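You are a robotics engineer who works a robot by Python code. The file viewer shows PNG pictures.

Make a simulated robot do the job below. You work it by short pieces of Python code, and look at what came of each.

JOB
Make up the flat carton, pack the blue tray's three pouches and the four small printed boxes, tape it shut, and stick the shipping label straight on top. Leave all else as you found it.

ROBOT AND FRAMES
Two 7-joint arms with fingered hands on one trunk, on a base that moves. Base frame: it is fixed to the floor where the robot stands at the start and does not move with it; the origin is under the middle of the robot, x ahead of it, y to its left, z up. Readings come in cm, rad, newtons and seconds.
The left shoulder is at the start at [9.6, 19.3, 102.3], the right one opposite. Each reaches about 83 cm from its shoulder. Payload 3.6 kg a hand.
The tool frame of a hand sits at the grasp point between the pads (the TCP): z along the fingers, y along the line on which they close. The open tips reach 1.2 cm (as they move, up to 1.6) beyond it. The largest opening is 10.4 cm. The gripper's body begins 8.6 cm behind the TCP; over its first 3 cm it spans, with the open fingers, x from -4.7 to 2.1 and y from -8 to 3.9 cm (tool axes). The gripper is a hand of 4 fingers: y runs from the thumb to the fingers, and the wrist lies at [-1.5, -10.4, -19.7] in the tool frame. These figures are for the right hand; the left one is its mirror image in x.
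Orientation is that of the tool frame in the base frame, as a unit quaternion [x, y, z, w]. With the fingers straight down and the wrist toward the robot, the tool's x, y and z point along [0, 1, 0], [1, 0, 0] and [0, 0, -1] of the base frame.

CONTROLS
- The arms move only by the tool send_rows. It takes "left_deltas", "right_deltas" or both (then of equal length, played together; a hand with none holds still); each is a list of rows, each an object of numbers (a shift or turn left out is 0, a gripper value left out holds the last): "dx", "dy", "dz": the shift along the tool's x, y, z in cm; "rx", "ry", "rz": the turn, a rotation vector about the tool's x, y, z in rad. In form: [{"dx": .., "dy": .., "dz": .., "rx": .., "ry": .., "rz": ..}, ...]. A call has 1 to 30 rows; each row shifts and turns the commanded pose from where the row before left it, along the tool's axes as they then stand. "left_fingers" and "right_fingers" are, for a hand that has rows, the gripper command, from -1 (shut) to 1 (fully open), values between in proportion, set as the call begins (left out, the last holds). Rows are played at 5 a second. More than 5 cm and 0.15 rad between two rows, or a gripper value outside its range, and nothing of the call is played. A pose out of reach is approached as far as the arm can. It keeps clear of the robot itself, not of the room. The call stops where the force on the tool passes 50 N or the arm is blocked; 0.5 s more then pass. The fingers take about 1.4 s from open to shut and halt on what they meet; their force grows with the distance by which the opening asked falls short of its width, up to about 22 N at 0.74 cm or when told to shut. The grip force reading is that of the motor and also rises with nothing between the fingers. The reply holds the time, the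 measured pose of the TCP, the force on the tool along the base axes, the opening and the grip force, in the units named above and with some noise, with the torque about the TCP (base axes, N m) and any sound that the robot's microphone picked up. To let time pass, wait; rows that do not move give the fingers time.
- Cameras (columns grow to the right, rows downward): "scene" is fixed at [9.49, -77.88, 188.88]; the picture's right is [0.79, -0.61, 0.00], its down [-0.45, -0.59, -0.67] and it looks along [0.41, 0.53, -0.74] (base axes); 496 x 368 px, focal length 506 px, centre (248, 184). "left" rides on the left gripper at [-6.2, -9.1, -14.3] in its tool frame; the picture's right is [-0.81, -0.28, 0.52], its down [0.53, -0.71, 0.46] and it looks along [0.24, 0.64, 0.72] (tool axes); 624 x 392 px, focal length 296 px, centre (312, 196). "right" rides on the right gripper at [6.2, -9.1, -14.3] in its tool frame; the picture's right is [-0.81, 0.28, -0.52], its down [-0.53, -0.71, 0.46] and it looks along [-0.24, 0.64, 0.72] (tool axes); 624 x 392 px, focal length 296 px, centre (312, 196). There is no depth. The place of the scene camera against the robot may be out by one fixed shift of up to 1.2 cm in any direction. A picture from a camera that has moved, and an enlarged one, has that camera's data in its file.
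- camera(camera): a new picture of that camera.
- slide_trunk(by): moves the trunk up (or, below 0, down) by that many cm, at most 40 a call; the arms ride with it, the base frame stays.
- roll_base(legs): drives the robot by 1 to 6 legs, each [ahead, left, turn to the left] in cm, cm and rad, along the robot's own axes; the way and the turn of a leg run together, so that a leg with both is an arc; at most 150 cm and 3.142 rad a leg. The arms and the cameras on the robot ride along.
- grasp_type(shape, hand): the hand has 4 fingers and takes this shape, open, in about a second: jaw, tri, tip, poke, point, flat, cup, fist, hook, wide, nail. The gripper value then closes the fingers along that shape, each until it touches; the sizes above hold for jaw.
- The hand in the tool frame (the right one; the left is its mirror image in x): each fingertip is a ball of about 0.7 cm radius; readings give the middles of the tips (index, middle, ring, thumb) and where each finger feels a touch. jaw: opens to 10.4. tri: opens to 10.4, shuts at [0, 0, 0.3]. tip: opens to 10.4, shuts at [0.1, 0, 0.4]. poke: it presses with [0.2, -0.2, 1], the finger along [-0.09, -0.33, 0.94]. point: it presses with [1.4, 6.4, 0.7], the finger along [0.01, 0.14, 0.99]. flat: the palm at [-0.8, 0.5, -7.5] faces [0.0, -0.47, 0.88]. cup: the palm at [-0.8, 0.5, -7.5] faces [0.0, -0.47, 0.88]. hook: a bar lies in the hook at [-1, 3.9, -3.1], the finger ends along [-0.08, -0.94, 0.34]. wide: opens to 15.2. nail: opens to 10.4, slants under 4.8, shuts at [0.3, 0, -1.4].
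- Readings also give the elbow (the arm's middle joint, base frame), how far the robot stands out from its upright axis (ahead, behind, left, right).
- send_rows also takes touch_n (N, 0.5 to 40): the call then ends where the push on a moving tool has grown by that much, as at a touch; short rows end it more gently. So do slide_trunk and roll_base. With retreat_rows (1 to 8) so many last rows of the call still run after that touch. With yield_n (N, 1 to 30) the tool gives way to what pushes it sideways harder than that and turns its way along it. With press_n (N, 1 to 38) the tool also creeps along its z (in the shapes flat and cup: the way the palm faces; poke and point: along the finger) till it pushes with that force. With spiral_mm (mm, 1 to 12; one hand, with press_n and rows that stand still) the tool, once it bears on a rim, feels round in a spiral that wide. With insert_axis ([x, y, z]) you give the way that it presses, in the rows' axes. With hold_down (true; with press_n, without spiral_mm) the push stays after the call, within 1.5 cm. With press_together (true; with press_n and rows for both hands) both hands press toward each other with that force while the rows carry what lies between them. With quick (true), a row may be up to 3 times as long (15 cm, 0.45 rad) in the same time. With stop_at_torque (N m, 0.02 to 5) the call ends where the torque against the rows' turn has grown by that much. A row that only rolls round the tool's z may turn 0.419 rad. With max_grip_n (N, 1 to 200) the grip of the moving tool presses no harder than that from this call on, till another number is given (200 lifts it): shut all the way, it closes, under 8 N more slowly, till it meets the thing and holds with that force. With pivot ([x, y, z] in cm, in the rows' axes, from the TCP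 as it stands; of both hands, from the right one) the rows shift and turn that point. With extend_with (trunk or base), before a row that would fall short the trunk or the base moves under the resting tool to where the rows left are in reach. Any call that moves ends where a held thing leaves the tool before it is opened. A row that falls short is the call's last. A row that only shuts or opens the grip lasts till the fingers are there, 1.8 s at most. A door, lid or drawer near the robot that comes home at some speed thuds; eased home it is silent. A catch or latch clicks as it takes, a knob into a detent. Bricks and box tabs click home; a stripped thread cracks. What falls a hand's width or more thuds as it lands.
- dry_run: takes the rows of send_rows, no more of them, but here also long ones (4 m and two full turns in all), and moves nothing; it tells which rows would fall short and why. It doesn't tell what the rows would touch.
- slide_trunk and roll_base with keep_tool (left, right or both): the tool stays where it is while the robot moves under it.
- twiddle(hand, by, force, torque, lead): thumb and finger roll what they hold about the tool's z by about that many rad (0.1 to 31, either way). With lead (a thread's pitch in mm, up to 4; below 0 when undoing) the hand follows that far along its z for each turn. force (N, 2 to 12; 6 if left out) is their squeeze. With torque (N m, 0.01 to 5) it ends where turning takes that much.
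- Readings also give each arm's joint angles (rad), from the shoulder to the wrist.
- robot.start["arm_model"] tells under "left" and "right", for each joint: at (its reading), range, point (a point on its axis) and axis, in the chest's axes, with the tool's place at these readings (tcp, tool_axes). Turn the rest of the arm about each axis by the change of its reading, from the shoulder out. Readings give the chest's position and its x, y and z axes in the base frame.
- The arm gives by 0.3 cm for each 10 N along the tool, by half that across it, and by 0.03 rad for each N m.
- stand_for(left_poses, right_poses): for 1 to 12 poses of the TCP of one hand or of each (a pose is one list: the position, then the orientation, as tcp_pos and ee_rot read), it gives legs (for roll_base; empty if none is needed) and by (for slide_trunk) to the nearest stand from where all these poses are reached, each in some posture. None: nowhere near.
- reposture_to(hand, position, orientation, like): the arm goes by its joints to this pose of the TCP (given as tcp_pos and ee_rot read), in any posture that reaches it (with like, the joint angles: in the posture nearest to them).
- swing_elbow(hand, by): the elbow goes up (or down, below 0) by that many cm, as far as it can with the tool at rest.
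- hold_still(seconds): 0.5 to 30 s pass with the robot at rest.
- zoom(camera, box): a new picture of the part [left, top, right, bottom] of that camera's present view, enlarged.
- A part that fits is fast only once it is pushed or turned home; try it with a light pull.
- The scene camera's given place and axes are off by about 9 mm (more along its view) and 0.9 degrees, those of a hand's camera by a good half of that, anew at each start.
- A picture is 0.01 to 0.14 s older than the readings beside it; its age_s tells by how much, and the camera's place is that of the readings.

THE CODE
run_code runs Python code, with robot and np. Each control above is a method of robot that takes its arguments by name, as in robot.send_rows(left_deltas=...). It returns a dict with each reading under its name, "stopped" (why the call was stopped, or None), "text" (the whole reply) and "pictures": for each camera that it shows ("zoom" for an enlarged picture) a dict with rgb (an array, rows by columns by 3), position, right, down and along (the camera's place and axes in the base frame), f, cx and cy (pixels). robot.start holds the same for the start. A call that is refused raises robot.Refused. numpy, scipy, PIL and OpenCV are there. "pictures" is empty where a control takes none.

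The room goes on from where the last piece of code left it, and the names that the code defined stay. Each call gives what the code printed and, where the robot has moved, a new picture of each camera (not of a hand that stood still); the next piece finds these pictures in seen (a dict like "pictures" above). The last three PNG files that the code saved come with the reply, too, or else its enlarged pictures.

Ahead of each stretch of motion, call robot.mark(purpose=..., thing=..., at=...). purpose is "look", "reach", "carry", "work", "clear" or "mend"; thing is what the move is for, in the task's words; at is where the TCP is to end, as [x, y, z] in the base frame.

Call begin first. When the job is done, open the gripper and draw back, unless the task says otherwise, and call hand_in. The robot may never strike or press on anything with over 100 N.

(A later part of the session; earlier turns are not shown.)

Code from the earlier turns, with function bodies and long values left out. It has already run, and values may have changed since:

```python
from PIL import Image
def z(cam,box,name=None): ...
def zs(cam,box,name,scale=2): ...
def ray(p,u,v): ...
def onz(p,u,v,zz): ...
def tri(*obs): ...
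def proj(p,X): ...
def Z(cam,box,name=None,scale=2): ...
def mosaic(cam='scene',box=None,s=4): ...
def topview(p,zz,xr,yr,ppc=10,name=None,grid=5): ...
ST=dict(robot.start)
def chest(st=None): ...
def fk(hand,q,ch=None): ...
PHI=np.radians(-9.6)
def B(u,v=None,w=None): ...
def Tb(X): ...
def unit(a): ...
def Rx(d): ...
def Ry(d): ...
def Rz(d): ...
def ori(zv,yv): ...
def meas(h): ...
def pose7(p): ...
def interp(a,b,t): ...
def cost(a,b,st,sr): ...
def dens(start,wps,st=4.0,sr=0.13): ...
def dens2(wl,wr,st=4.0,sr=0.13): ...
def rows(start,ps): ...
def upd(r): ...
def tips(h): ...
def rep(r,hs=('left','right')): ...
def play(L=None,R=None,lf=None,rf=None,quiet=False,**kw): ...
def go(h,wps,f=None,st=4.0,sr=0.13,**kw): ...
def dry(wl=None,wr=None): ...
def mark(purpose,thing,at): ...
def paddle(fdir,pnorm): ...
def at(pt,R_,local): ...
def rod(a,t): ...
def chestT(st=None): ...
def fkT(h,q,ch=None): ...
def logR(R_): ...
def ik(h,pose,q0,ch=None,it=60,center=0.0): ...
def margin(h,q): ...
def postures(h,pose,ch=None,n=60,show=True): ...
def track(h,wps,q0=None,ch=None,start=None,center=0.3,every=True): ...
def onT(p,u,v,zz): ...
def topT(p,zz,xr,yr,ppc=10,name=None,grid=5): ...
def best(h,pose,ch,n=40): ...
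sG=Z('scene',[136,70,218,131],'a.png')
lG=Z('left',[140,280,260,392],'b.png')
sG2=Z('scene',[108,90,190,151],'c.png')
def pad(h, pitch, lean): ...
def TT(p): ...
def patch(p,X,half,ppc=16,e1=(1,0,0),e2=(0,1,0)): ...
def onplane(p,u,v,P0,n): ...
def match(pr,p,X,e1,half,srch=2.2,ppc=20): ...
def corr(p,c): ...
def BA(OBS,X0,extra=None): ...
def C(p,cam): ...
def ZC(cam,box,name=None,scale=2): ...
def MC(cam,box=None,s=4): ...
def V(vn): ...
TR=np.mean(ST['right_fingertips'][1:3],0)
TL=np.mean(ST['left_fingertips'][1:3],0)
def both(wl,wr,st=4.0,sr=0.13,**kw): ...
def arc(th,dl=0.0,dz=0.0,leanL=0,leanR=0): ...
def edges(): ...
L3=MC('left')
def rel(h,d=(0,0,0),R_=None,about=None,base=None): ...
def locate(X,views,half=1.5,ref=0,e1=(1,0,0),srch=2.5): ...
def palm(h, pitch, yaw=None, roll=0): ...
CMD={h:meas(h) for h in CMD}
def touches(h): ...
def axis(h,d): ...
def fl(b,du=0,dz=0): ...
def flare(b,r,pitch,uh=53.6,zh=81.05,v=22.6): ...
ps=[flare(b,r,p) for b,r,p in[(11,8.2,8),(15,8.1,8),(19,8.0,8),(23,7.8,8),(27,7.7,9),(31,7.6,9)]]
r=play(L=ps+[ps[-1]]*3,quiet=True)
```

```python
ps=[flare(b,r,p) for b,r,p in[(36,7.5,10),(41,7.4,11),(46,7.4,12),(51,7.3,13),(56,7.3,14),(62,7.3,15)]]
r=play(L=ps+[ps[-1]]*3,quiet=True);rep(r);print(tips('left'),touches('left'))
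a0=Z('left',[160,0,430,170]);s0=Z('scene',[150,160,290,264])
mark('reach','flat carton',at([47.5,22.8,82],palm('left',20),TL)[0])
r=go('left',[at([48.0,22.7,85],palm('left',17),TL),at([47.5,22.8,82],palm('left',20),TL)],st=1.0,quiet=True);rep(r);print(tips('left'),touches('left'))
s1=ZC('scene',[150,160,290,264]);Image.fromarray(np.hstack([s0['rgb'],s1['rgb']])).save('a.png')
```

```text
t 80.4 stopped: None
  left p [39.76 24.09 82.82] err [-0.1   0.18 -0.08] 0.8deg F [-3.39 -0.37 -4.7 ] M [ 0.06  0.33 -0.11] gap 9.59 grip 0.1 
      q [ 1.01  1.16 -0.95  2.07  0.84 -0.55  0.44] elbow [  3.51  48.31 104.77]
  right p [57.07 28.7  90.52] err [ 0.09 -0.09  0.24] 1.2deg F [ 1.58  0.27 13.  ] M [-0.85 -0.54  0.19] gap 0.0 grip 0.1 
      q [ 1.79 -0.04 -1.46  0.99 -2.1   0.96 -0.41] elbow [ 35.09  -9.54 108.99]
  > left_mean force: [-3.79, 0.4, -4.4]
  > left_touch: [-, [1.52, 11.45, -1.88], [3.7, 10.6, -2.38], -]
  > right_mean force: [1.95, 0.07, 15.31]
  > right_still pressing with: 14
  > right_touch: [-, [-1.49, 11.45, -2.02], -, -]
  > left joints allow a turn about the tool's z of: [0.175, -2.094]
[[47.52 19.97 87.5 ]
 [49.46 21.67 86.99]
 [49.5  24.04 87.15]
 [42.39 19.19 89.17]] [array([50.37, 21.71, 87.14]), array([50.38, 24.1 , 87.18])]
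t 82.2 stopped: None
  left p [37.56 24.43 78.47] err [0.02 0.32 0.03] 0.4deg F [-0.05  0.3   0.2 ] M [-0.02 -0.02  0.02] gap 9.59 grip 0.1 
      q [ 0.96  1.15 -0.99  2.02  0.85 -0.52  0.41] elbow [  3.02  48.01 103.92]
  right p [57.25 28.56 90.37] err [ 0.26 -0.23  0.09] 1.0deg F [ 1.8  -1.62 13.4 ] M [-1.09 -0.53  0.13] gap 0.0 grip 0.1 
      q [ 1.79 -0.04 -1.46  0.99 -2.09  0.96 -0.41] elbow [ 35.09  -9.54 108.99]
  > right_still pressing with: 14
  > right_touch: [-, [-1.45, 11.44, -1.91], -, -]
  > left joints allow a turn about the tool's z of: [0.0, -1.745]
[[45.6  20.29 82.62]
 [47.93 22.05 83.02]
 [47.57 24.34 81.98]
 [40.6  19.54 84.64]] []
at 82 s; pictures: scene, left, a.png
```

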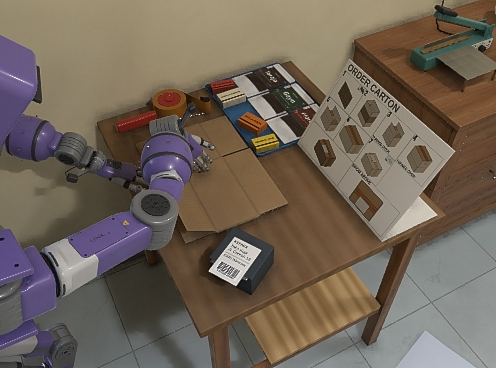

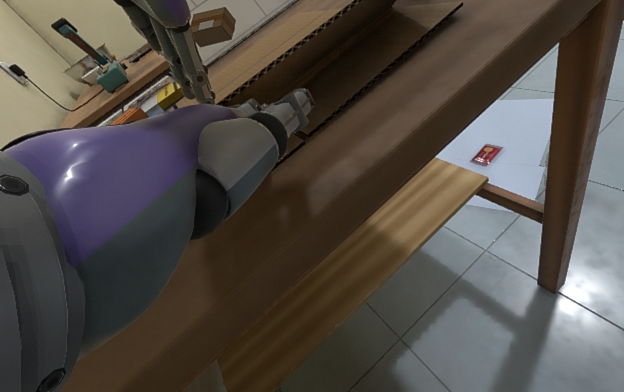

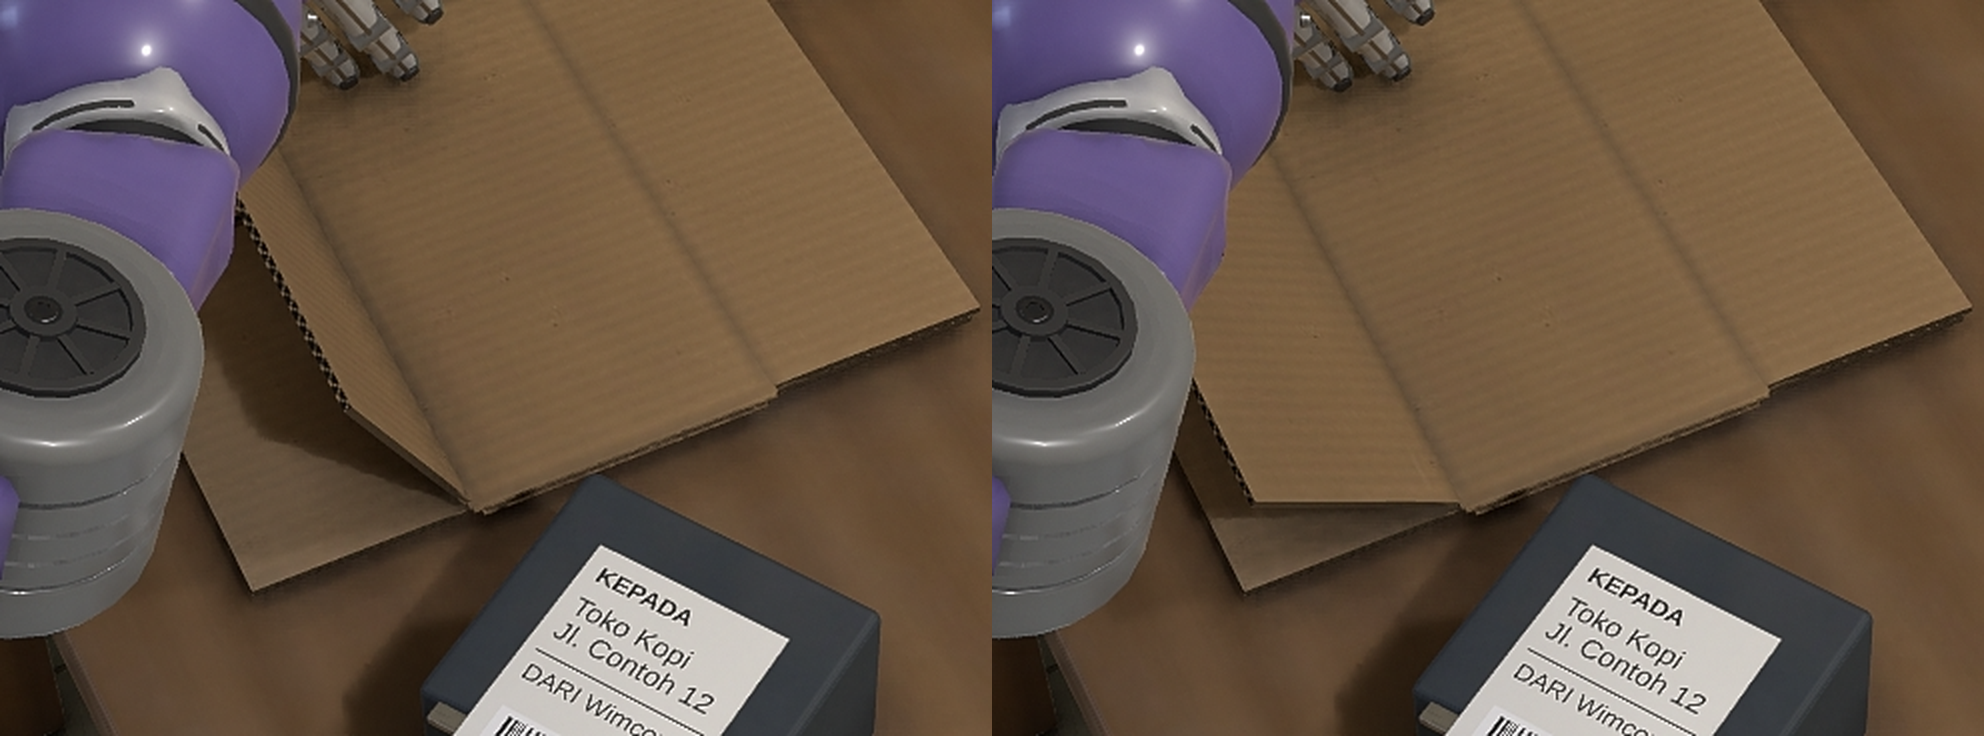

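```python
def onv(p,u,v,vv): return onplane(p,u,v,[0,vv,0],np.array([0,1.,0]))
def onu(p,u,v,uu): return onplane(p,u,v,[uu,0,0],np.array([1.,0,0]))
H=onz(s1,1462-992,502,81.35);print('hinge',H,'far hinge',onz(s1,1768-992,388,81.35),'far corner',onz(s1,1970-992,308,81.35))
print('tip now',onv(s1,260,503,H[1]+0.3),'tip bent',onv(s1,350,405,H[1]+0.2),'BS corner',onz(s1,252,590,81.0))
print(ST['left_fingertips']);
Rc=MC('right');Sc=MC('scene',[0,92,372,276])
Image.fromarray(np.hstack([topview(p,81.35,(34,78),(-5,48),14,grid=5) for p in(Rc,Sc)])).save('b.png')
Z('left',[160,0,430,170],'a.png');
```

```text
hinge [52.71  0.89 81.35] far hinge [65.38  0.21 81.35] far corner [74.25 -0.06 81.35]
tip now [44.8   1.19 85.96] tip bent [48.56  1.09 89.43] BS corner [44.03  1.32 81.  ]
[[-1.23, 9.58, -2.39], [1.22, 11.14, -2.88], [3.31, 9.8, -2.35], [-4.14, 5.62, -4.74]]
at 82 s; pictures: b.png, a.png
```

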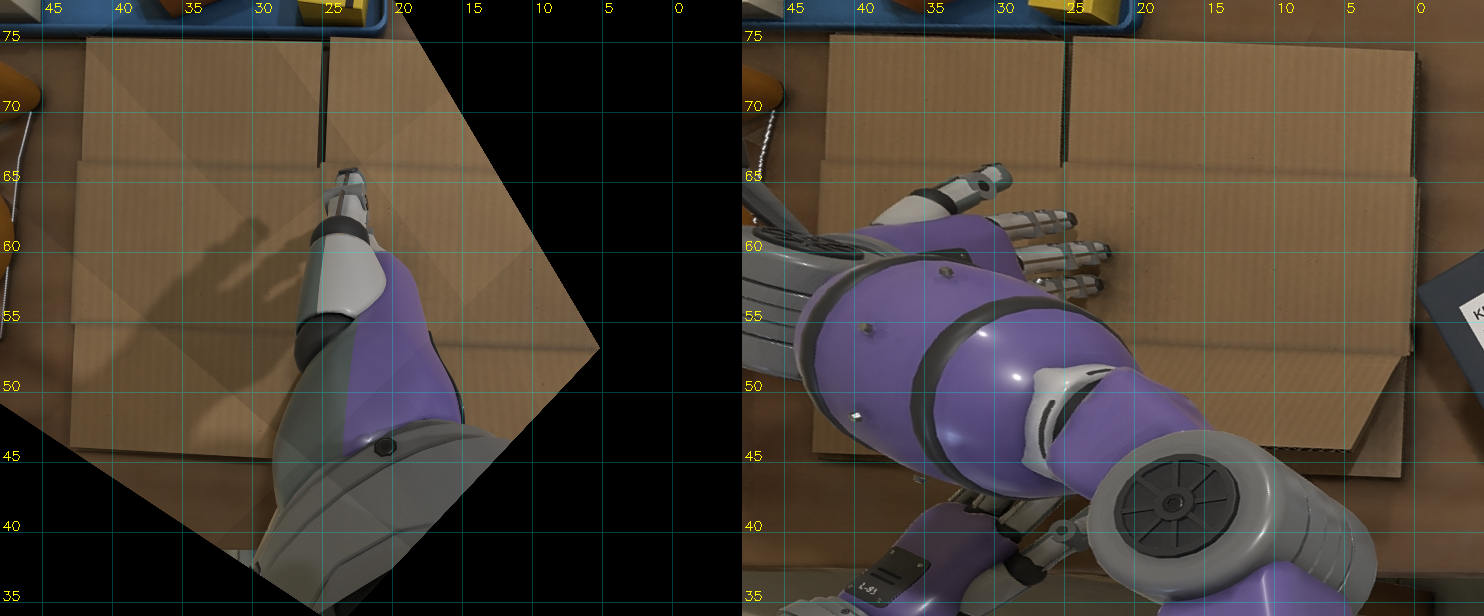

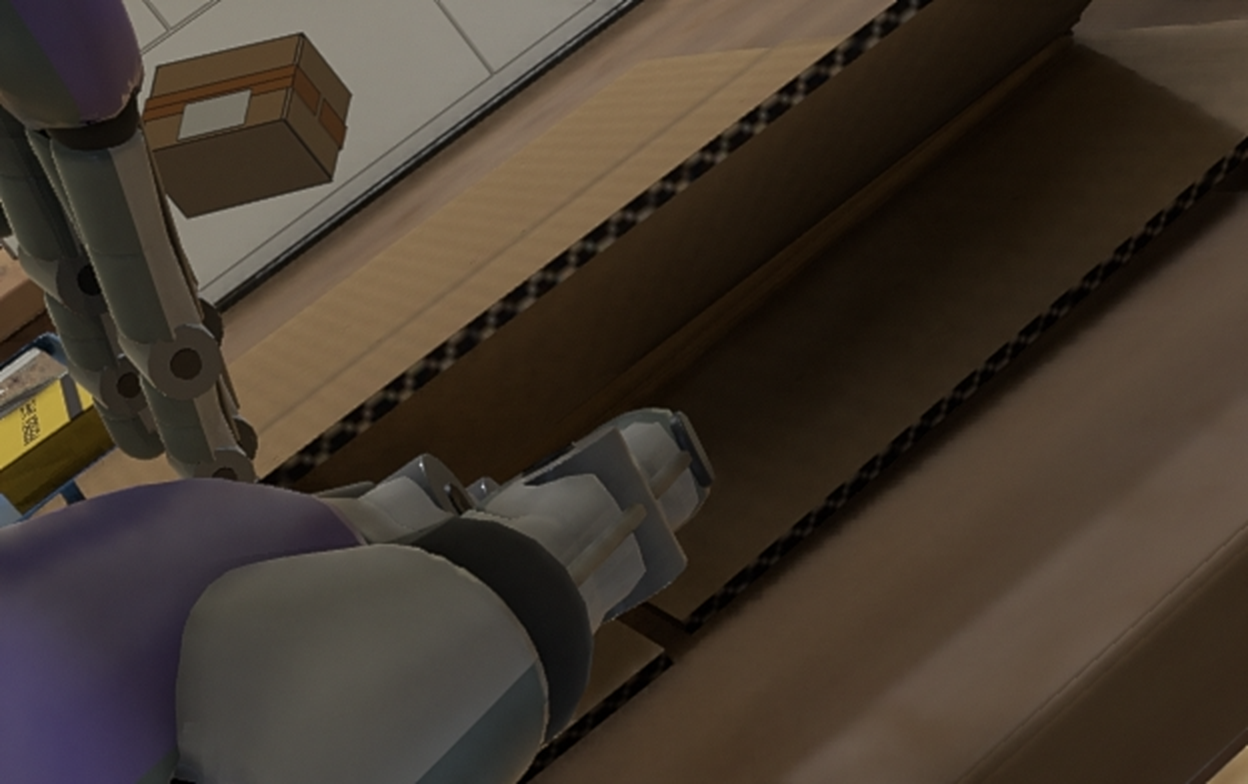

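```python
TM=np.array([1.11,10.46,-1.54])
PH=palm('left',20,11)
print((np.array([[-1.11,9.18,-1.79],[1.11,10.46,-1.54],[3.23,9.21,-1.88],[-4.72,5.23,-4.54]])-TM)@PH.T+[50.2,22.5,80.9])
CMD['left']=meas('left')
mark('reach','flat carton',at([50.2,22.5,80.9],PH,TM)[0])
r=go('left',[at([48.5,22.4,81.3],palm('left',20,16),TM),at([50.2,22.5,81.0],PH,TM)],st=0.8,sr=0.06,touch_n=5,quiet=True);rep(r,['left']);print(tips('left'),touches('left'))
r=play(L=[CMD['left']]*8,press_n=16,insert_axis=axis('left',[0,0,-1]),hold_down=True);print(tips('left'),touches('left'))
```

```text
[[48.52 20.56 81.1 ]
 [50.2  22.5  80.9 ]
 [49.32 24.82 80.91]
 [43.66 17.93 83.48]]
t 84.2 stopped: None
  left p [40.16 23.09 78.1 ] err [0.15 0.06 0.08] 0.7deg F [-1.15  0.21 -0.8 ] M [-0.02  0.01  0.04] gap 9.59 grip 0.2 
      q [ 0.88  0.96 -0.87  2.06  0.45 -0.85  0.75] elbow [ 4.38 45.03 99.18]
  > left_touch: [-, [1.13, 7.71, -5.85], -, -]
  > right_still pressing with: 14
  > right_touch: [-, [-1.52, 11.3, -1.97], [-3.73, 10.15, -2.12], -]
  > left joints allow a turn about the tool's z of: [2.618, -2.094]
[[49.02 20.58 81.88]
 [50.51 22.68 81.37]
 [50.01 25.   81.55]
 [44.36 18.56 83.85]] [array([47.15, 23.51, 84.87])]
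t 86.3 stopped: None
  left p [40.49 22.89 76.4 ] err [ 0.48 -0.14 -1.62] 2.7deg F [-1.28  0.39 12.5 ] M [ 0.03 -1.3   0.07] gap 0.02 grip 0.1 
      q [ 0.82  0.94 -0.85  2.02  0.35 -0.76  0.77] elbow [ 3.58 44.33 98.11]
  > left_mean force: [-2.24, 1.1, 7.51]
  > left_still pressing with: 16
  > left_touch: [[-1.26, 9.62, -1.99], [1.2, 10.75, -1.96], [3.33, 9.78, -2.15], -]
  > right_mean force: [1.33, -1.05, 13.74]
  > right_still pressing with: 14
  > right_touch: [-, [-1.58, 11.33, -1.88], -, -]
  > left joints allow a turn about the tool's z of: [0.524, -2.269]
[[49.17 20.37 80.82]
 [50.78 22.35 80.61]
 [50.24 24.79 80.67]
 [44.34 18.35 82.38]] [array([49.22, 20.28, 80.28]), array([50.75, 22.51, 80.32]), array([50.16, 24.77, 80.19])]
at 86 s; pictures: scene, left
```

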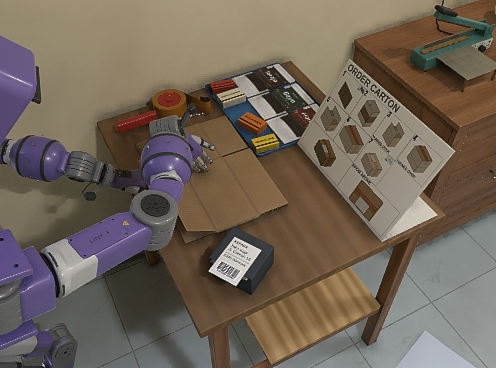

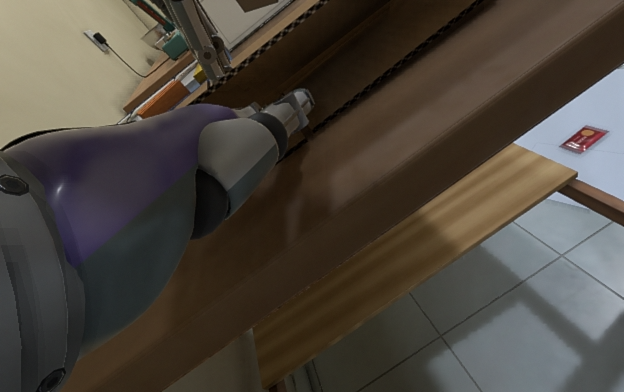

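```python
CMD['right']=meas('right')
mark('reach','flat carton',at([54.6,-0.6,81],pad('right',24,-10),TR)[0])
go('right',[rel('right',[0,-1,3]),rel('right',[-3,-17,4.5])],st=4.5,quiet=True)
CMD['right']=meas('right');print(tips('right'),ST['right_fingertips'])
PD=pad('right',24,-10)
r=go('right',[at([54.6,-0.8,83.5],PD,TR),at([54.6,-0.6,81.6],PD,TR)],st=2.5,quiet=True);rep(r);print(tips('right'))
```

```text
[[58.04  5.55 87.09]
 [56.39  5.17 85.21]
 [54.05  5.67 85.26]
 [58.92  4.88 92.48]] [[1.19, 9.43, -2.08], [-1.07, 10.57, -1.95], [-3.2, 9.48, -1.95], [4.14, 5.6, -4.71]]
t 89.9 stopped: None
  left p [40.63 22.96 76.65] err [0.14 0.06 0.25] 0.9deg F [-0.97  0.95 16.8 ] M [-0.   -1.66  0.04] gap 9.62 grip 0.1 
      q [ 0.81  0.94 -0.85  2.02  0.33 -0.74  0.77] elbow [ 3.54 44.3  98.09]
  right p [53.21  4.74 90.9 ] err [-0.06  0.11  0.16] 0.3deg F [-0.36 -0.26 -1.  ] M [-0.02 -0.02 -0.01] gap 0.0 grip 0.1 
      q [ 1.63  0.83 -1.39  1.84 -2.06  0.79 -0.39] elbow [ 30.39 -35.79 107.37]
  > left_still pressing with: 16
  > left_touch: [-, [1.11, 10.57, -1.62], [3.29, 9.61, -1.89], -]
  > right joints allow a turn about the tool's z of: [6.283, -0.698]
[[57.29 -0.34 83.67]
 [55.66 -0.42 81.73]
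 [53.33  0.09 81.83]
 [58.1  -1.81 88.92]]
at 90 s; pictures: scene, right, left
```

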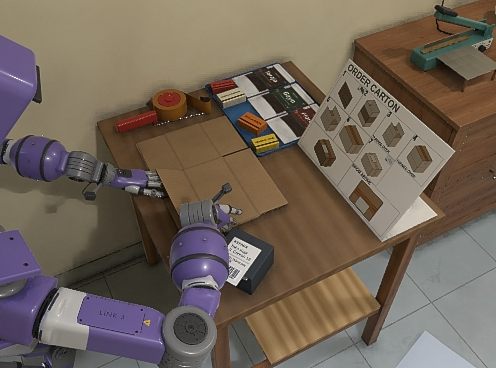

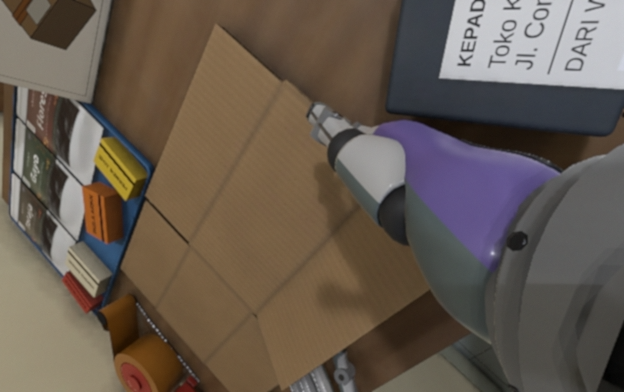

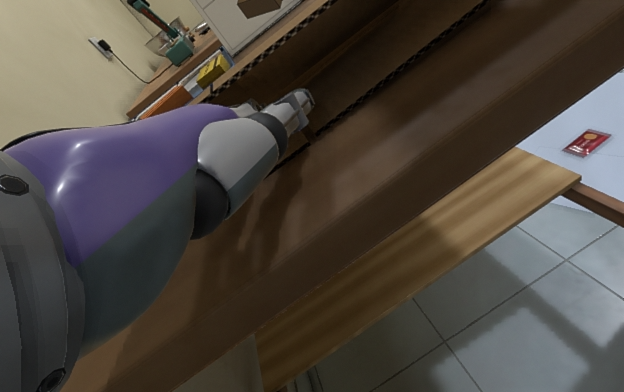

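```python
go('right',[at([54.6,-1.0,81.2],PD,TR),at([54.6,-0.9,80.75],PD,TR),at([54.6,-0.1,80.75],PD,TR)],st=0.5,quiet=True);print(tips('right'),touches('right'))
mark('work','flat carton',at([54.6,1,85],PD,TR)[0])
r=play(R=[CMD['right']]*4,press_n=7,insert_axis=axis('right',[0,1,0]),quiet=True);rep(r,['right']);print(tips('right'))
r=go('right',[rel('right',[0,0,4])],st=0.35,press_n=7,insert_axis=axis('right',[0,1,0]),quiet=True);rep(r);print(tips('right'),tips('left'))
```

```text
[[57.31  0.02 82.97]
 [55.85 -0.14 80.92]
 [53.41  0.04 80.99]
 [58.24 -1.54 88.14]] [array([55.71, -0.45, 80.08]), array([53.49,  0.58, 81.01])]
t 92.7 stopped: None
  right p [53.36  5.46 90.04] err [0. 0. 0.] 0.0deg F [-0.22 -2.88  1.7 ] M [-0.48 -0.01 -0.06] gap 0.0 grip 0.0 
      q [ 1.62  0.79 -1.39  1.82 -2.1   0.81 -0.36] elbow [ 30.76 -34.77 106.69]
  > left_mean force: [-0.5, 0.56, 16.51]
  > left_still pressing with: 16
  > left_touch: [-, [1.09, 10.6, -1.52], [3.27, 9.59, -1.91], -]
  > right_mean force: [-0.31, -2.58, 2.0]
  > right_touch: [-, [-1.15, 10.56, -1.69], [-3.42, 10.08, -2.22], -]
  > right joints allow a turn about the tool's z of: [6.283, -0.698]
[[57.31  0.38 83.01]
 [55.73 -0.12 80.93]
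 [53.35  0.05 80.94]
 [58.23 -1.13 88.19]]
t 95.6 stopped: None
  left p [40.63 22.94 76.65] err [0.14 0.04 0.25] 0.9deg F [-0.08  0.49 17.8 ] M [-0.11 -1.69  0.05] gap 0.02 grip 0.1 
      q [ 0.81  0.94 -0.85  2.02  0.33 -0.74  0.78] elbow [ 3.54 44.3  98.09]
  right p [53.38  6.04 93.86] err [0. 0. 0.] 0.0deg F [ 0.31 -4.21 -1.  ] M [-0.39  0.04 -0.13] gap 0.0 grip 0.1 
      q [ 1.68  0.79 -1.35  1.86 -2.04  0.89 -0.35] elbow [ 31.6  -34.48 108.24]
  > left_still pressing with: 16
  > left_touch: [-, [1.08, 10.55, -1.58], [3.29, 9.75, -1.85], -]
  > right_touch: [-, [-1.07, 10.63, -1.45], [-3.32, 9.69, -1.87], -]
  > right joints allow a turn about the tool's z of: [6.283, -0.698]
[[57.31  0.87 86.81]
 [55.94  0.69 84.74]
 [53.42  0.61 84.66]
 [58.22 -0.58 91.98]] [[49.16 20.5  81.16]
 [50.62 22.52 80.68]
 [50.2  24.79 80.83]
 [44.38 18.38 82.68]]
at 96 s; pictures: scene, right, left
```

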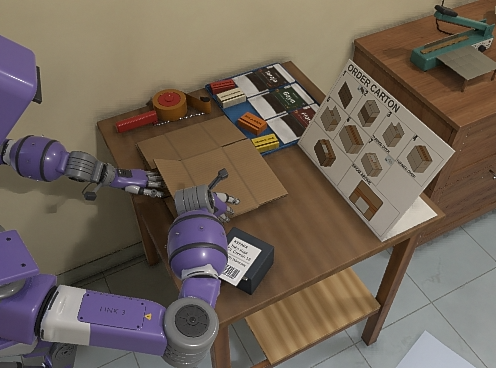

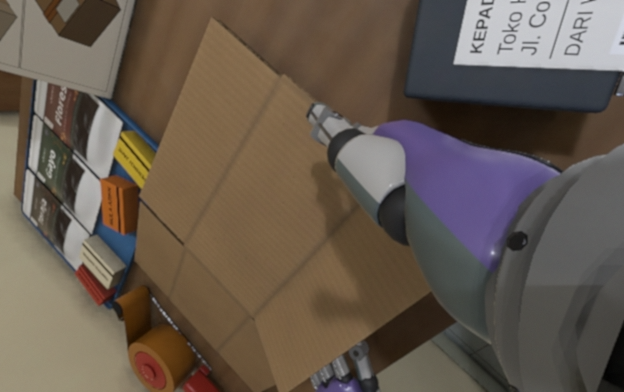

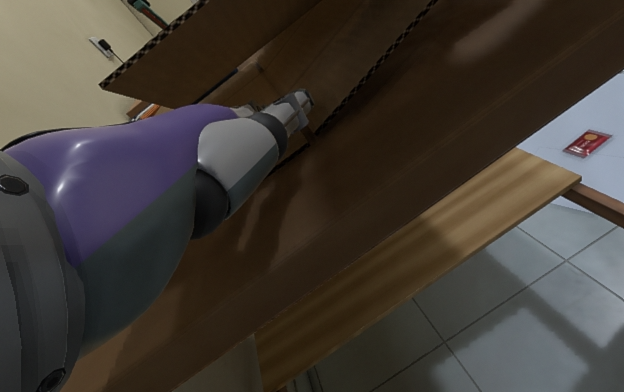

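```python
def arcR(a,r,lean,u=54.6): a=np.radians(a);return at([u,18.4-r*np.cos(a),80.32+r*np.sin(a)],pad('right',24,lean),TR)
CMD['right']=at(tips('right')[1:3].mean(0),meas('right')[1],TR)
print(CMD['right'][0]-meas('right')[0]);CMD['right']=meas('right')
off=meas('right')[0]-arcR(13.9,18.28,-10)[0];print(off)
path=[(17,18.0,-10),(21,17.85,-10),(25,17.8,-10),(30,17.7,-10),(35,17.65,-10),(40,17.6,-10),(45,17.5,-9),(50,17.4,-8),(55,17.3,-7),(60,17.2,-6)]
ps=[arcR(*x) for x in path]
dry(None,ps+[arcR(90,16.5,0),arcR(122,16.5,5)])
mark('work','flat carton',ps[-1][0])
r=play(R=ps+[ps[-1]]*2,quiet=True);rep(r);print(tips('right'),touches('right'),touches('left'))
```

```text
[ 0.03 -0.01 -0.1 ]
[0.11 0.15 0.01]
every row is in reach
right fingertips at the last pose, as now bent (base frame): [[60.9, 18.1, 96.7], [59.4, 17.6, 94.7], [56.9, 18.0, 94.7], [61.8, 17.8, 102.1]]
t 98.5 stopped: None
  left p [40.59 23.07 76.67] err [0.1  0.18 0.27] 1.0deg F [-1.35  2.   18.  ] M [-0.14 -1.77  0.26] gap 0.02 grip 0.2 
      q [ 0.81  0.94 -0.85  2.02  0.33 -0.74  0.78] elbow [ 3.44 44.37 97.93]
  right p [ 53.35  15.35 104.7 ] err [ 0.07 -0.31  0.73] 1.3deg F [ 1.38 -5.75  8.4 ] M [-1.06 -0.32 -0.09] gap 0.0 grip 0.0 
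      q [ 1.93  0.49 -1.3   1.73 -1.97  1.19 -0.24] elbow [ 36.54 -26.01 113.75]
  > left_mean force: [-0.73, 2.63, 16.79]
  > left_still pressing with: 16
  > left_touch: [-, [1.03, 10.61, -1.51], [3.25, 9.69, -1.92], [-4.87, 6.21, -4.58]]
  > right_mean force: [0.33, -7.27, 8.63]
  > right_touch: [-, [-0.89, 10.62, -1.37], [-3.36, 9.54, -1.9], -]
  > right joints allow a turn about the tool's z of: [6.283, -0.873]
[[ 57.36   9.63  98.06]
 [ 56.15   9.52  96.25]
 [ 53.31   9.45  95.86]
 [ 58.25   8.65 103.38]] [array([56.21,  9.9 , 95.9 ]), array([53.46,  9.94, 95.95])] [array([50.71, 22.51, 80.31]), array([50.13, 24.88, 80.39]), array([44.81, 17.71, 82.72])]
at 98 s; pictures: scene, right
```

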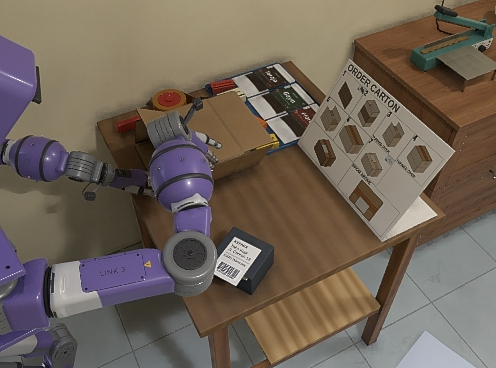

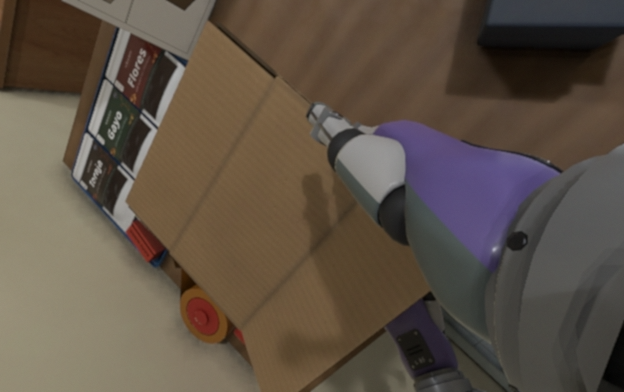

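```python
path=[(65,17.2,-5),(70,17.1,-4),(75,17.0,-3),(80,16.9,-2),(85,16.8,-1),(90,16.7,0),(95,16.7,1),(100,16.7,2),(104,16.7,3)]
ps=[arcR(*x) for x in path]
mark('work','flat carton',ps[-1][0])
r=play(R=ps+[ps[-1]]*3,quiet=True);rep(r);print(tips('right'),touches('right'),touches('left'))
```

```text
t 101.8 stopped: None
  left p [40.61 23.11 76.79] err [0.12 0.21 0.39] 0.9deg F [-0.65  3.24 17.  ] M [-0.12 -1.71  0.18] gap 0.02 grip 0.1 
      q [ 0.81  0.94 -0.85  2.02  0.33 -0.75  0.78] elbow [ 3.58 44.6  98.37]
  right p [ 52.97  29.61 104.61] err [-0.3   0.01  0.36] 0.7deg F [-0.14 -1.55 -0.1 ] M [-0.12 -0.01 -0.03] gap 0.0 grip 0.1 
      q [ 2.05 -0.03 -1.39  1.19 -1.96  1.26 -0.28] elbow [ 35.86  -9.66 116.89]
  > left_mean force: [0.08, 2.9, 16.47]
  > left_still pressing with: 16
  > left_touch: [-, [0.97, 10.54, -1.54], [3.26, 9.58, -1.77], [-4.34, 6.2, -4.6]]
  > right_mean force: [-0.28, -1.19, 0.77]
  > right_touch: [-, [-1.07, 10.47, -1.42], [-3.4, 9.61, -1.92], -]
  > right joints allow a turn about the tool's z of: [1.047, -1.222]
[[ 56.96  23.09  98.68]
 [ 55.51  22.53  96.77]
 [ 53.23  22.52  96.77]
 [ 57.91  22.82 104.11]] [array([55.55, 23.09, 96.63]), array([53.01, 23.03, 96.59])] [array([50.64, 22.48, 80.43]), array([50.08, 24.91, 80.32]), array([44.91, 18.27, 82.83])]
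at 102 s; pictures: scene, right
```

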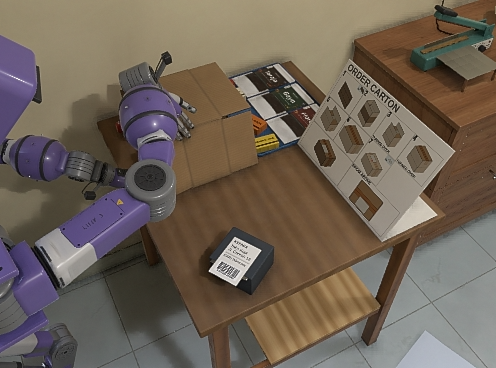

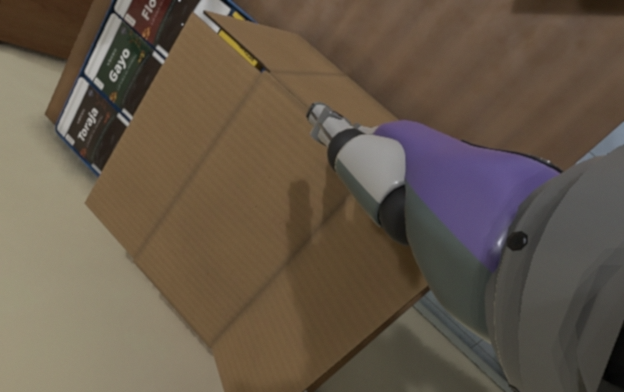

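```python
ps=[arcR(*x) for x in[(109,16.7,4),(113,16.7,5),(116.5,16.7,6)]]
r=play(R=ps+[ps[-1]]*2,quiet=True);print(tips('right'),touches('right'),ST['right_force'])
s0=MC('scene',[0,0,372,276])
mark('clear','carton',arcR(70,18,-3)[0])
ps=[arcR(*x) for x in[(108,16.8,4),(99,16.9,2),(90,17,0),(80,17.3,-2),(70,18,-3)]]
r=play(R=ps,quiet=True);rep(r);print(tips('right'),touches('right'))
Sc=MC('scene',[0,0,372,276]);Rc=MC('right')
Image.fromarray(np.hstack([s0['rgb'][150:1000,300:1200],Sc['rgb'][150:1000,300:1200]])).save('a.png')
```

```text
[[ 57.05  26.69  97.78]
 [ 55.6   26.02  95.91]
 [ 53.16  25.83  95.93]
 [ 58.01  26.7  103.23]] [array([55.55, 26.51, 95.56])] [-0.5, -0.4, -0.7]
t 104.8 stopped: None
  left p [40.53 22.99 76.78] err [0.04 0.1  0.38] 0.9deg F [ 0.57  0.81 16.6 ] M [-0.01 -1.66  0.09] gap 0.02 grip 0.0 
      q [ 0.81  0.94 -0.85  2.03  0.34 -0.75  0.78] elbow [ 3.49 44.45 98.29]
  right p [ 53.    18.4  105.64] err [-0.27 -0.15 -0.03] 1.0deg F [-0.03 -0.41 -0.2 ] M [-0.   -0.03  0.  ] gap 0.0 grip 0.1 
      q [ 2.09  0.4  -1.46  1.64 -1.86  1.13 -0.19] elbow [ 36.87 -22.89 117.4 ]
  > left_still pressing with: 16
  > left_touch: [-, [1.04, 10.43, -1.51], [3.3, 9.55, -1.95], [-3.78, 6.13, -4.83]]
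  > right_touch: [-, [-1.01, 10.15, -1.51], -, -]
  > right joints allow a turn about the tool's z of: [6.283, -1.047]
[[ 57.04  12.56  99.  ]
 [ 55.56  12.22  97.08]
 [ 53.17  12.2   96.98]
 [ 57.97  11.72 104.41]] [array([55.52, 12.84, 97.32])]
at 105 s; pictures: scene, right, a.png
```

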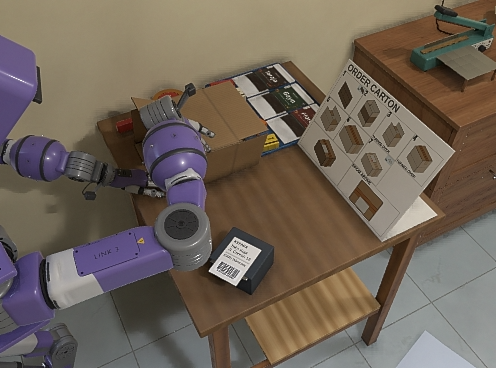

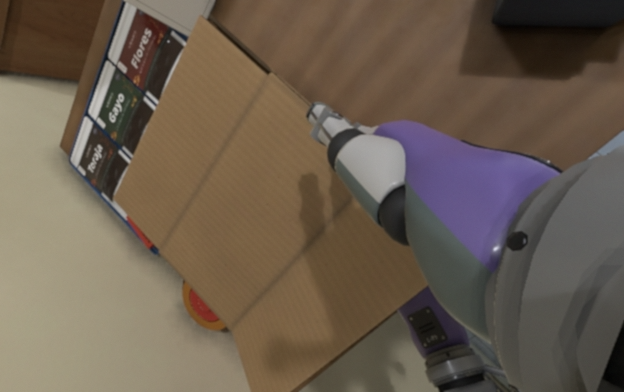

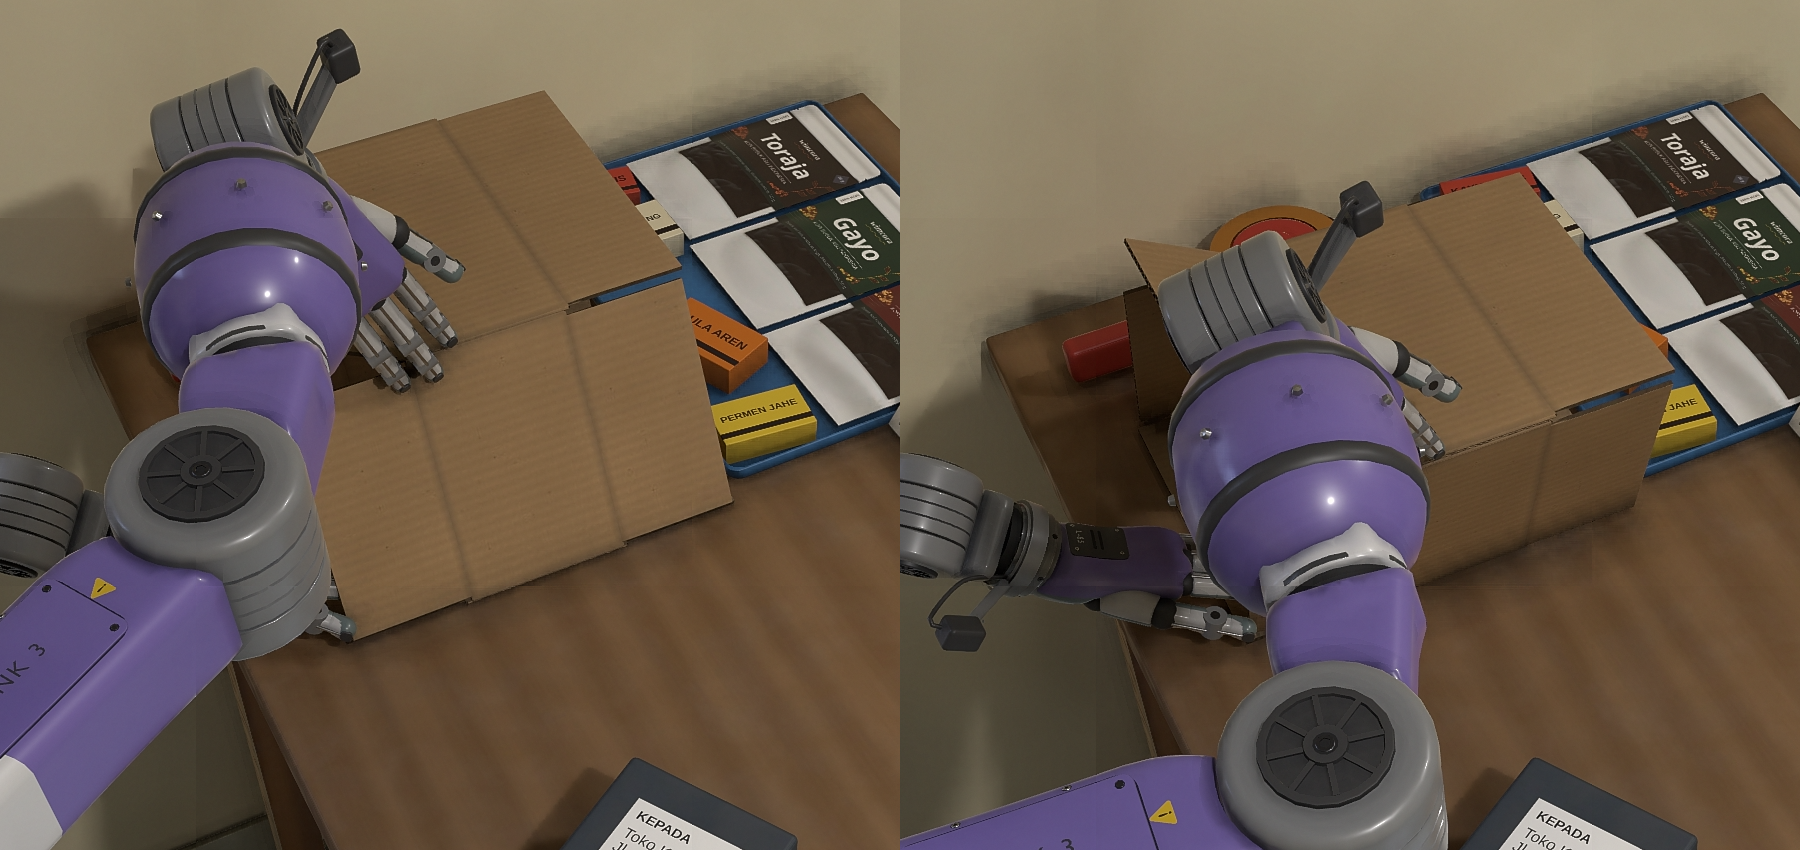

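```python
cG=C(sG,'scene');cG2=C(sG2,'scene');clG=C(lG,'left')
def tr(*o): X,e=tri(*o);return X,e
print('roller top',tr((cG,851,357),(clG,700,145)))
print('hub top',tr((cG,401,340),(clG,477,655)))
print('blade tip top',tr((cG,772,320),(clG,626,215)))
print('blade root top',tr((cG,757,350),(clG,651,240)))
for nm,p in (('L2',V('L2')),('L3',L3)):
    pass
zt=85.2
a=[topview(p,z_,(38,78),(43,63),20,grid=2) for p,z_ in((V('L2'),85.2),(V('S'),85.2),(V('S'),84.3),(V('L2'),84.3),(V('L2'),80.2))]
Image.fromarray(np.hstack(a)).save('a.png')
print('handle corners',[onz(cG2,u,v,84.2) for u,v in[(95,395),(130,432),(555,247),(585,285)]],'low',[onz(cG2,u,v,81.2) for u,v in[(140,520),(598,365)]])
```

```text
roller top (array([71.81, 47.27, 85.41]), [0.03, 0.03])
hub top (array([61.22, 52.89, 86.07]), [0.03, 0.03])
blade tip top (array([70.5 , 49.38, 85.76]), [0.03, 0.03])
blade root top (array([69.8 , 48.86, 85.35]), [0.02, 0.02])
handle corners [array([42.59, 51.83, 84.2 ]), array([42.92, 50.01, 84.2 ]), array([55.25, 51.74, 84.2 ]), array([55.38, 49.9 , 84.2 ])] low [array([42.63, 50.12, 81.2 ]), array([55.43, 50.19, 81.2 ])]
at 105 s; pictures: a.png
```

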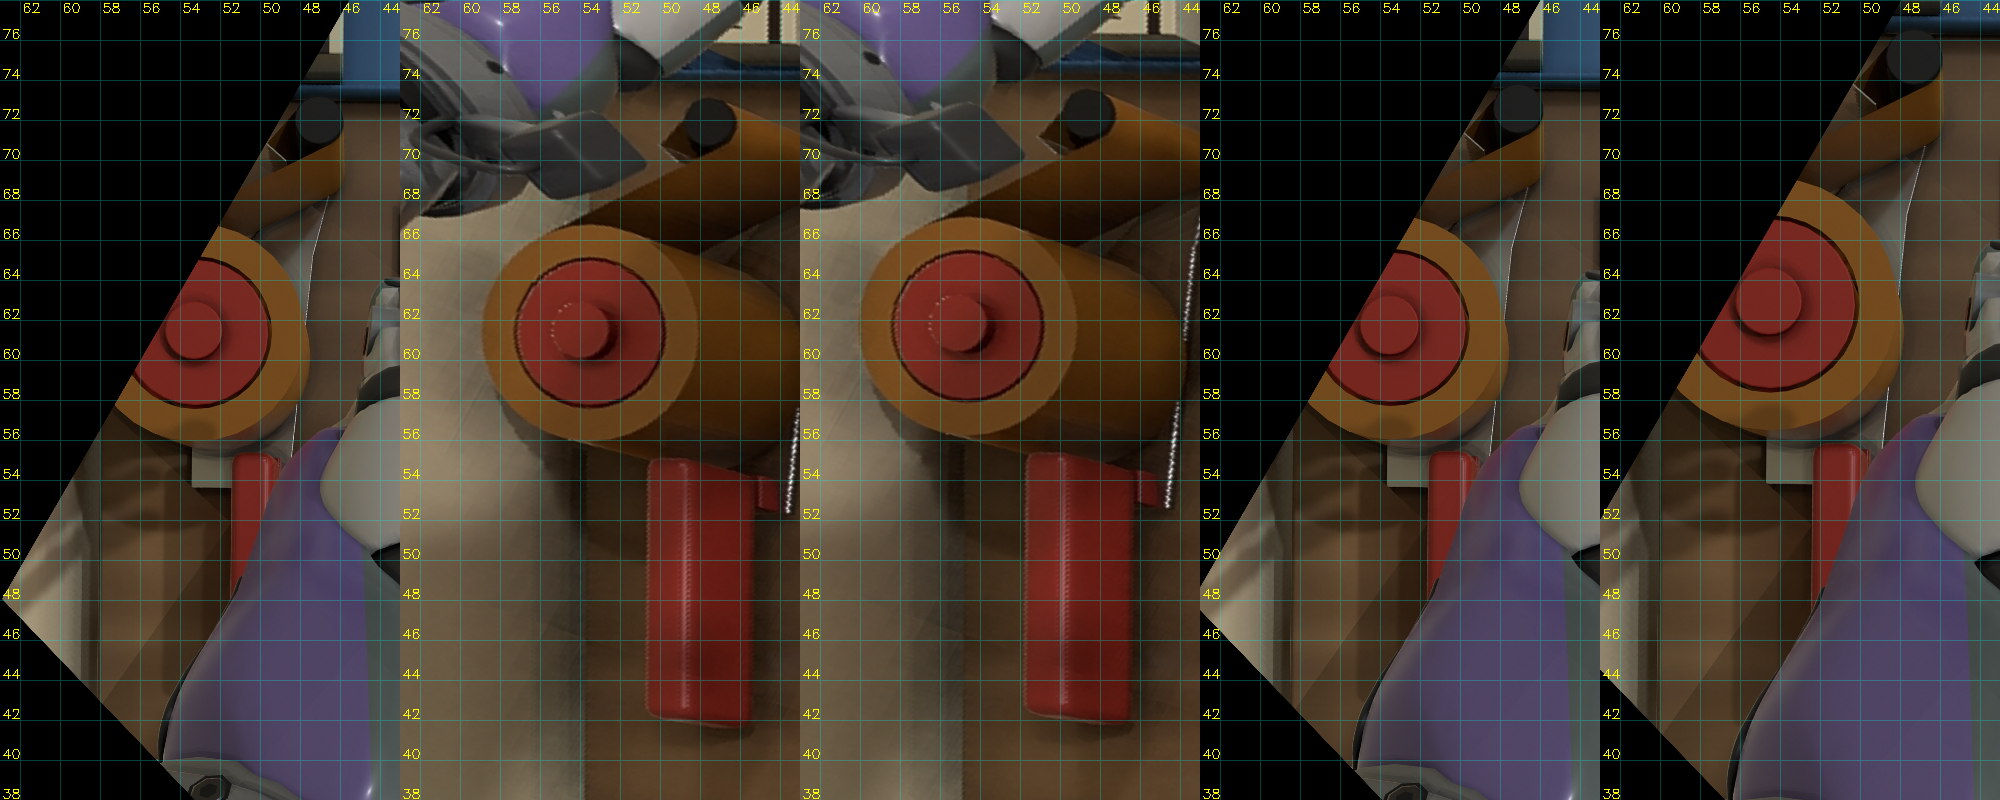

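```python
def chest_at(u,v,head,lift):
    # lift: trunk above its start height; head: heading in table frame (deg)
    x=8.15+(lift/15)*(-2.55)-0.0*lift;zc=103.52+lift*14.05/15;tilt=36.75-lift*(36.75-28.2)/15
    Rh=Rz(head);return (np.array([u,v,0])+Rh@np.array([x,0,0])+[0,0,zc],Rh@Ry(tilt))
def basepose():
    x,y,h=ST['robot x, y, heading'];p=Tb([x,y,0]);return p[0],p[1],np.degrees(h-PHI)
print(basepose(),chest_at(*basepose(),15),chestT())
GRIP=np.array([-18.9,-3.6,-0.5])
def gunpose(roller,tdeg,gam):
    t=np.array([np.cos(np.radians(tdeg)),np.sin(np.radians(tdeg)),0]);w=np.array([0,0,1.]);g=np.radians(gam)
    a=np.cos(g)*t+np.sin(g)*w;b=-np.sin(g)*t+np.cos(g)*w
    return at(roller,np.column_stack([a,b,np.cross(a,b)]),GRIP)
def stroke(c,tdeg,top):
    t=np.array([np.cos(np.radians(tdeg)),np.sin(np.radians(tdeg)),0]);c=np.array([c[0],c[1],top])
    return [gunpose(c+s*t+[0,0,h],tdeg,g) for s,h,g in[(-14,-5,85),(-13,1.2,80),(0,1.2,75),(13,1.2,50),(14,-6.5,45),(14,-6.5,65)]]
def evalpath(h,wps,ch,seeds):
    bestr=None
    for q in seeds:
        q=np.array(q,float);mm=9;ve=-99;ok=True;ze=999
        q,e,pts=ik(h,wps[0],q,ch,it=80,center=0.3)
        if e>0.01:continue
        q0=q.copy();a=wps[0]
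        for b in wps:
            for p in dens(a,[b],7,0.25):
                q,e,pts=ik(h,p,q,ch,it=30,center=0.3);mm=min(mm,margin(h,q));ve=max(ve,pts[3][1],pts[5][1]);ze=min(ze,pts[3][2])
                if e>0.01:ok=False;break
            a=b
            if not ok:break
        if ok and(bestr is None or mm>bestr[0]):bestr=(mm,ve,ze,q0,q)
    return bestr
seeds=[[1.5,1.2,-1.0,1.8,1.5,-0.8,-1.5],[2,1.2,-1.5,1.8,1.8,-1.2,-1.0],[1.5,1.3,-1.2,1.8,-1,0.8,1.0],[1,0.8,-0.5,2,0.5,-1,-1.5]]
for td in(20,45,65,90):
    for bp in((-4,0,9.6),(6,0,9.6),(16,2,9.6),(10,-5,25)):
        s=''
        for top in(101.8,92.8):
            r=evalpath('left',stroke((55,13),td,top),chest_at(*bp,15),seeds)
            s+=' | '+('none' if r is None else 'm%.2f v%.0f z%.0f %s'%(r[0],r[1],r[2],r[3]))
        print(td,bp,s)
```

```text
(np.float64(-4.180038539449897), np.float64(-0.950409284841839), np.float64(9.657295779513081)) (array([  1.34,  -0.01, 117.57]), array([[ 0.87, -0.17,  0.47],
       [ 0.15,  0.99,  0.08],
       [-0.47,  0.  ,  0.88]])) (array([  1.09,   0.19, 117.56]), array([[ 0.87, -0.17,  0.47],
       [ 0.15,  0.99,  0.08],
       [-0.47,  0.  ,  0.88]]))
20 (-4, 0, 9.6)  | none | none
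20 (6, 0, 9.6)  | none | none
20 (16, 2, 9.6)  | none | none
20 (10, -5, 25)  | none | none
45 (-4, 0, 9.6)  | none | none
45 (6, 0, 9.6)  | none | none
45 (16, 2, 9.6)  | none | none
45 (10, -5, 25)  | none | none
65 (-4, 0, 9.6)  | none | none
65 (6, 0, 9.6)  | m0.05 v51 z96 [ 1.31  0.57 -0.78  2.46 -2.31  0.67  2.06] | m0.09 v51 z100 [ 1.98  0.79 -1.86  2.4  -0.82 -0.47  0.61]
65 (16, 2, 9.6)  | none | none
65 (10, -5, 25)  | m0.10 v51 z101 [ 1.54  0.6  -1.05  2.42 -2.09  0.42  1.98] | m0.15 v51 z100 [ 1.95  0.69 -1.82  2.36 -1.13 -0.28  0.92]
90 (-4, 0, 9.6)  | m0.46 v50 z98 [ 1.31  0.1  -0.74  1.98  0.3  -0.85 -1.1 ] | m0.46 v49 z96 [ 1.29  0.28 -1.    1.93  0.01 -0.6  -0.72]
90 (6, 0, 9.6)  | m0.07 v51 z96 [ 1.21  0.13 -0.81  2.35  0.14 -1.11 -0.98] | m0.07 v50 z89 [ 0.89  0.17 -0.82  2.29  0.04 -0.82 -1.13]
90 (16, 2, 9.6)  | none | none
90 (10, -5, 25)  | m0.13 v47 z96 [ 1.23  0.08 -0.9   2.36  0.31 -1.02 -1.02] | m0.12 v46 z94 [ 1.19  0.3  -1.16  2.3   0.01 -0.72 -0.76]
at 105 s; pictures: none, as the robot has not moved
```

```python
CMD['left']=meas('left');CMD['right']=meas('right')
mark('reach','carton',at([52,34,81],PH,TM)[0])
both([rel('left',[-0.8,0.5,3.2]),rel('left',[0.5,11,3.2])],[rel('right',[0,-1.5,0]),rel('right',[0,-2.5,0])],st=3.5,quiet=True)
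CMD['left']=meas('left');print(tips('left'),tips('right'),touches('right'))
go('left',[at([52,34,81.3],PH,TM)],st=1.5,quiet=True)
r=play(L=[CMD['left']]*5,press_n=8,insert_axis=axis('left',[0,0,-1]),hold_down=True);print(tips('left'))
Sc=MC('scene',[0,0,372,276]);Rc=MC('right')
Image.fromarray(Sc['rgb'][150:1000,300:1200]).save('a.png')
```

```text
[[49.72 31.6  82.39]
 [51.19 33.5  81.87]
 [50.92 35.92 82.27]
 [45.12 29.65 84.23]] [[ 57.18  10.27  99.32]
 [ 55.5    9.94  97.19]
 [ 53.2    9.81  97.14]
 [ 58.03   9.34 104.55]] []
t 109.2 stopped: None
  left p [41.85 34.44 76.98] err [ 0.04 -0.09 -1.34] 1.0deg F [-1.    0.54  4.5 ] M [-0.05 -0.48  0.02] gap 0.02 grip 0.0 
      q [ 0.93  1.14 -0.88  1.81  0.83 -0.51  0.43] elbow [  3.08  47.91 103.85]
  > left_mean force: [-0.24, 0.14, 1.24]
  > left_still pressing with: 8
  > left_touch: [-, [1.07, 10.73, -1.67], [3.34, 9.93, -2.05], -]
  > right_mean force: [-0.05, 0.2, 0.08]
  > left joints allow a turn about the tool's z of: [0.0, -2.793]
[[50.61 31.95 81.04]
 [52.18 33.82 80.91]
 [51.74 36.18 80.97]
 [45.93 29.88 82.78]]
at 109 s; pictures: scene, right, left, a.png
```

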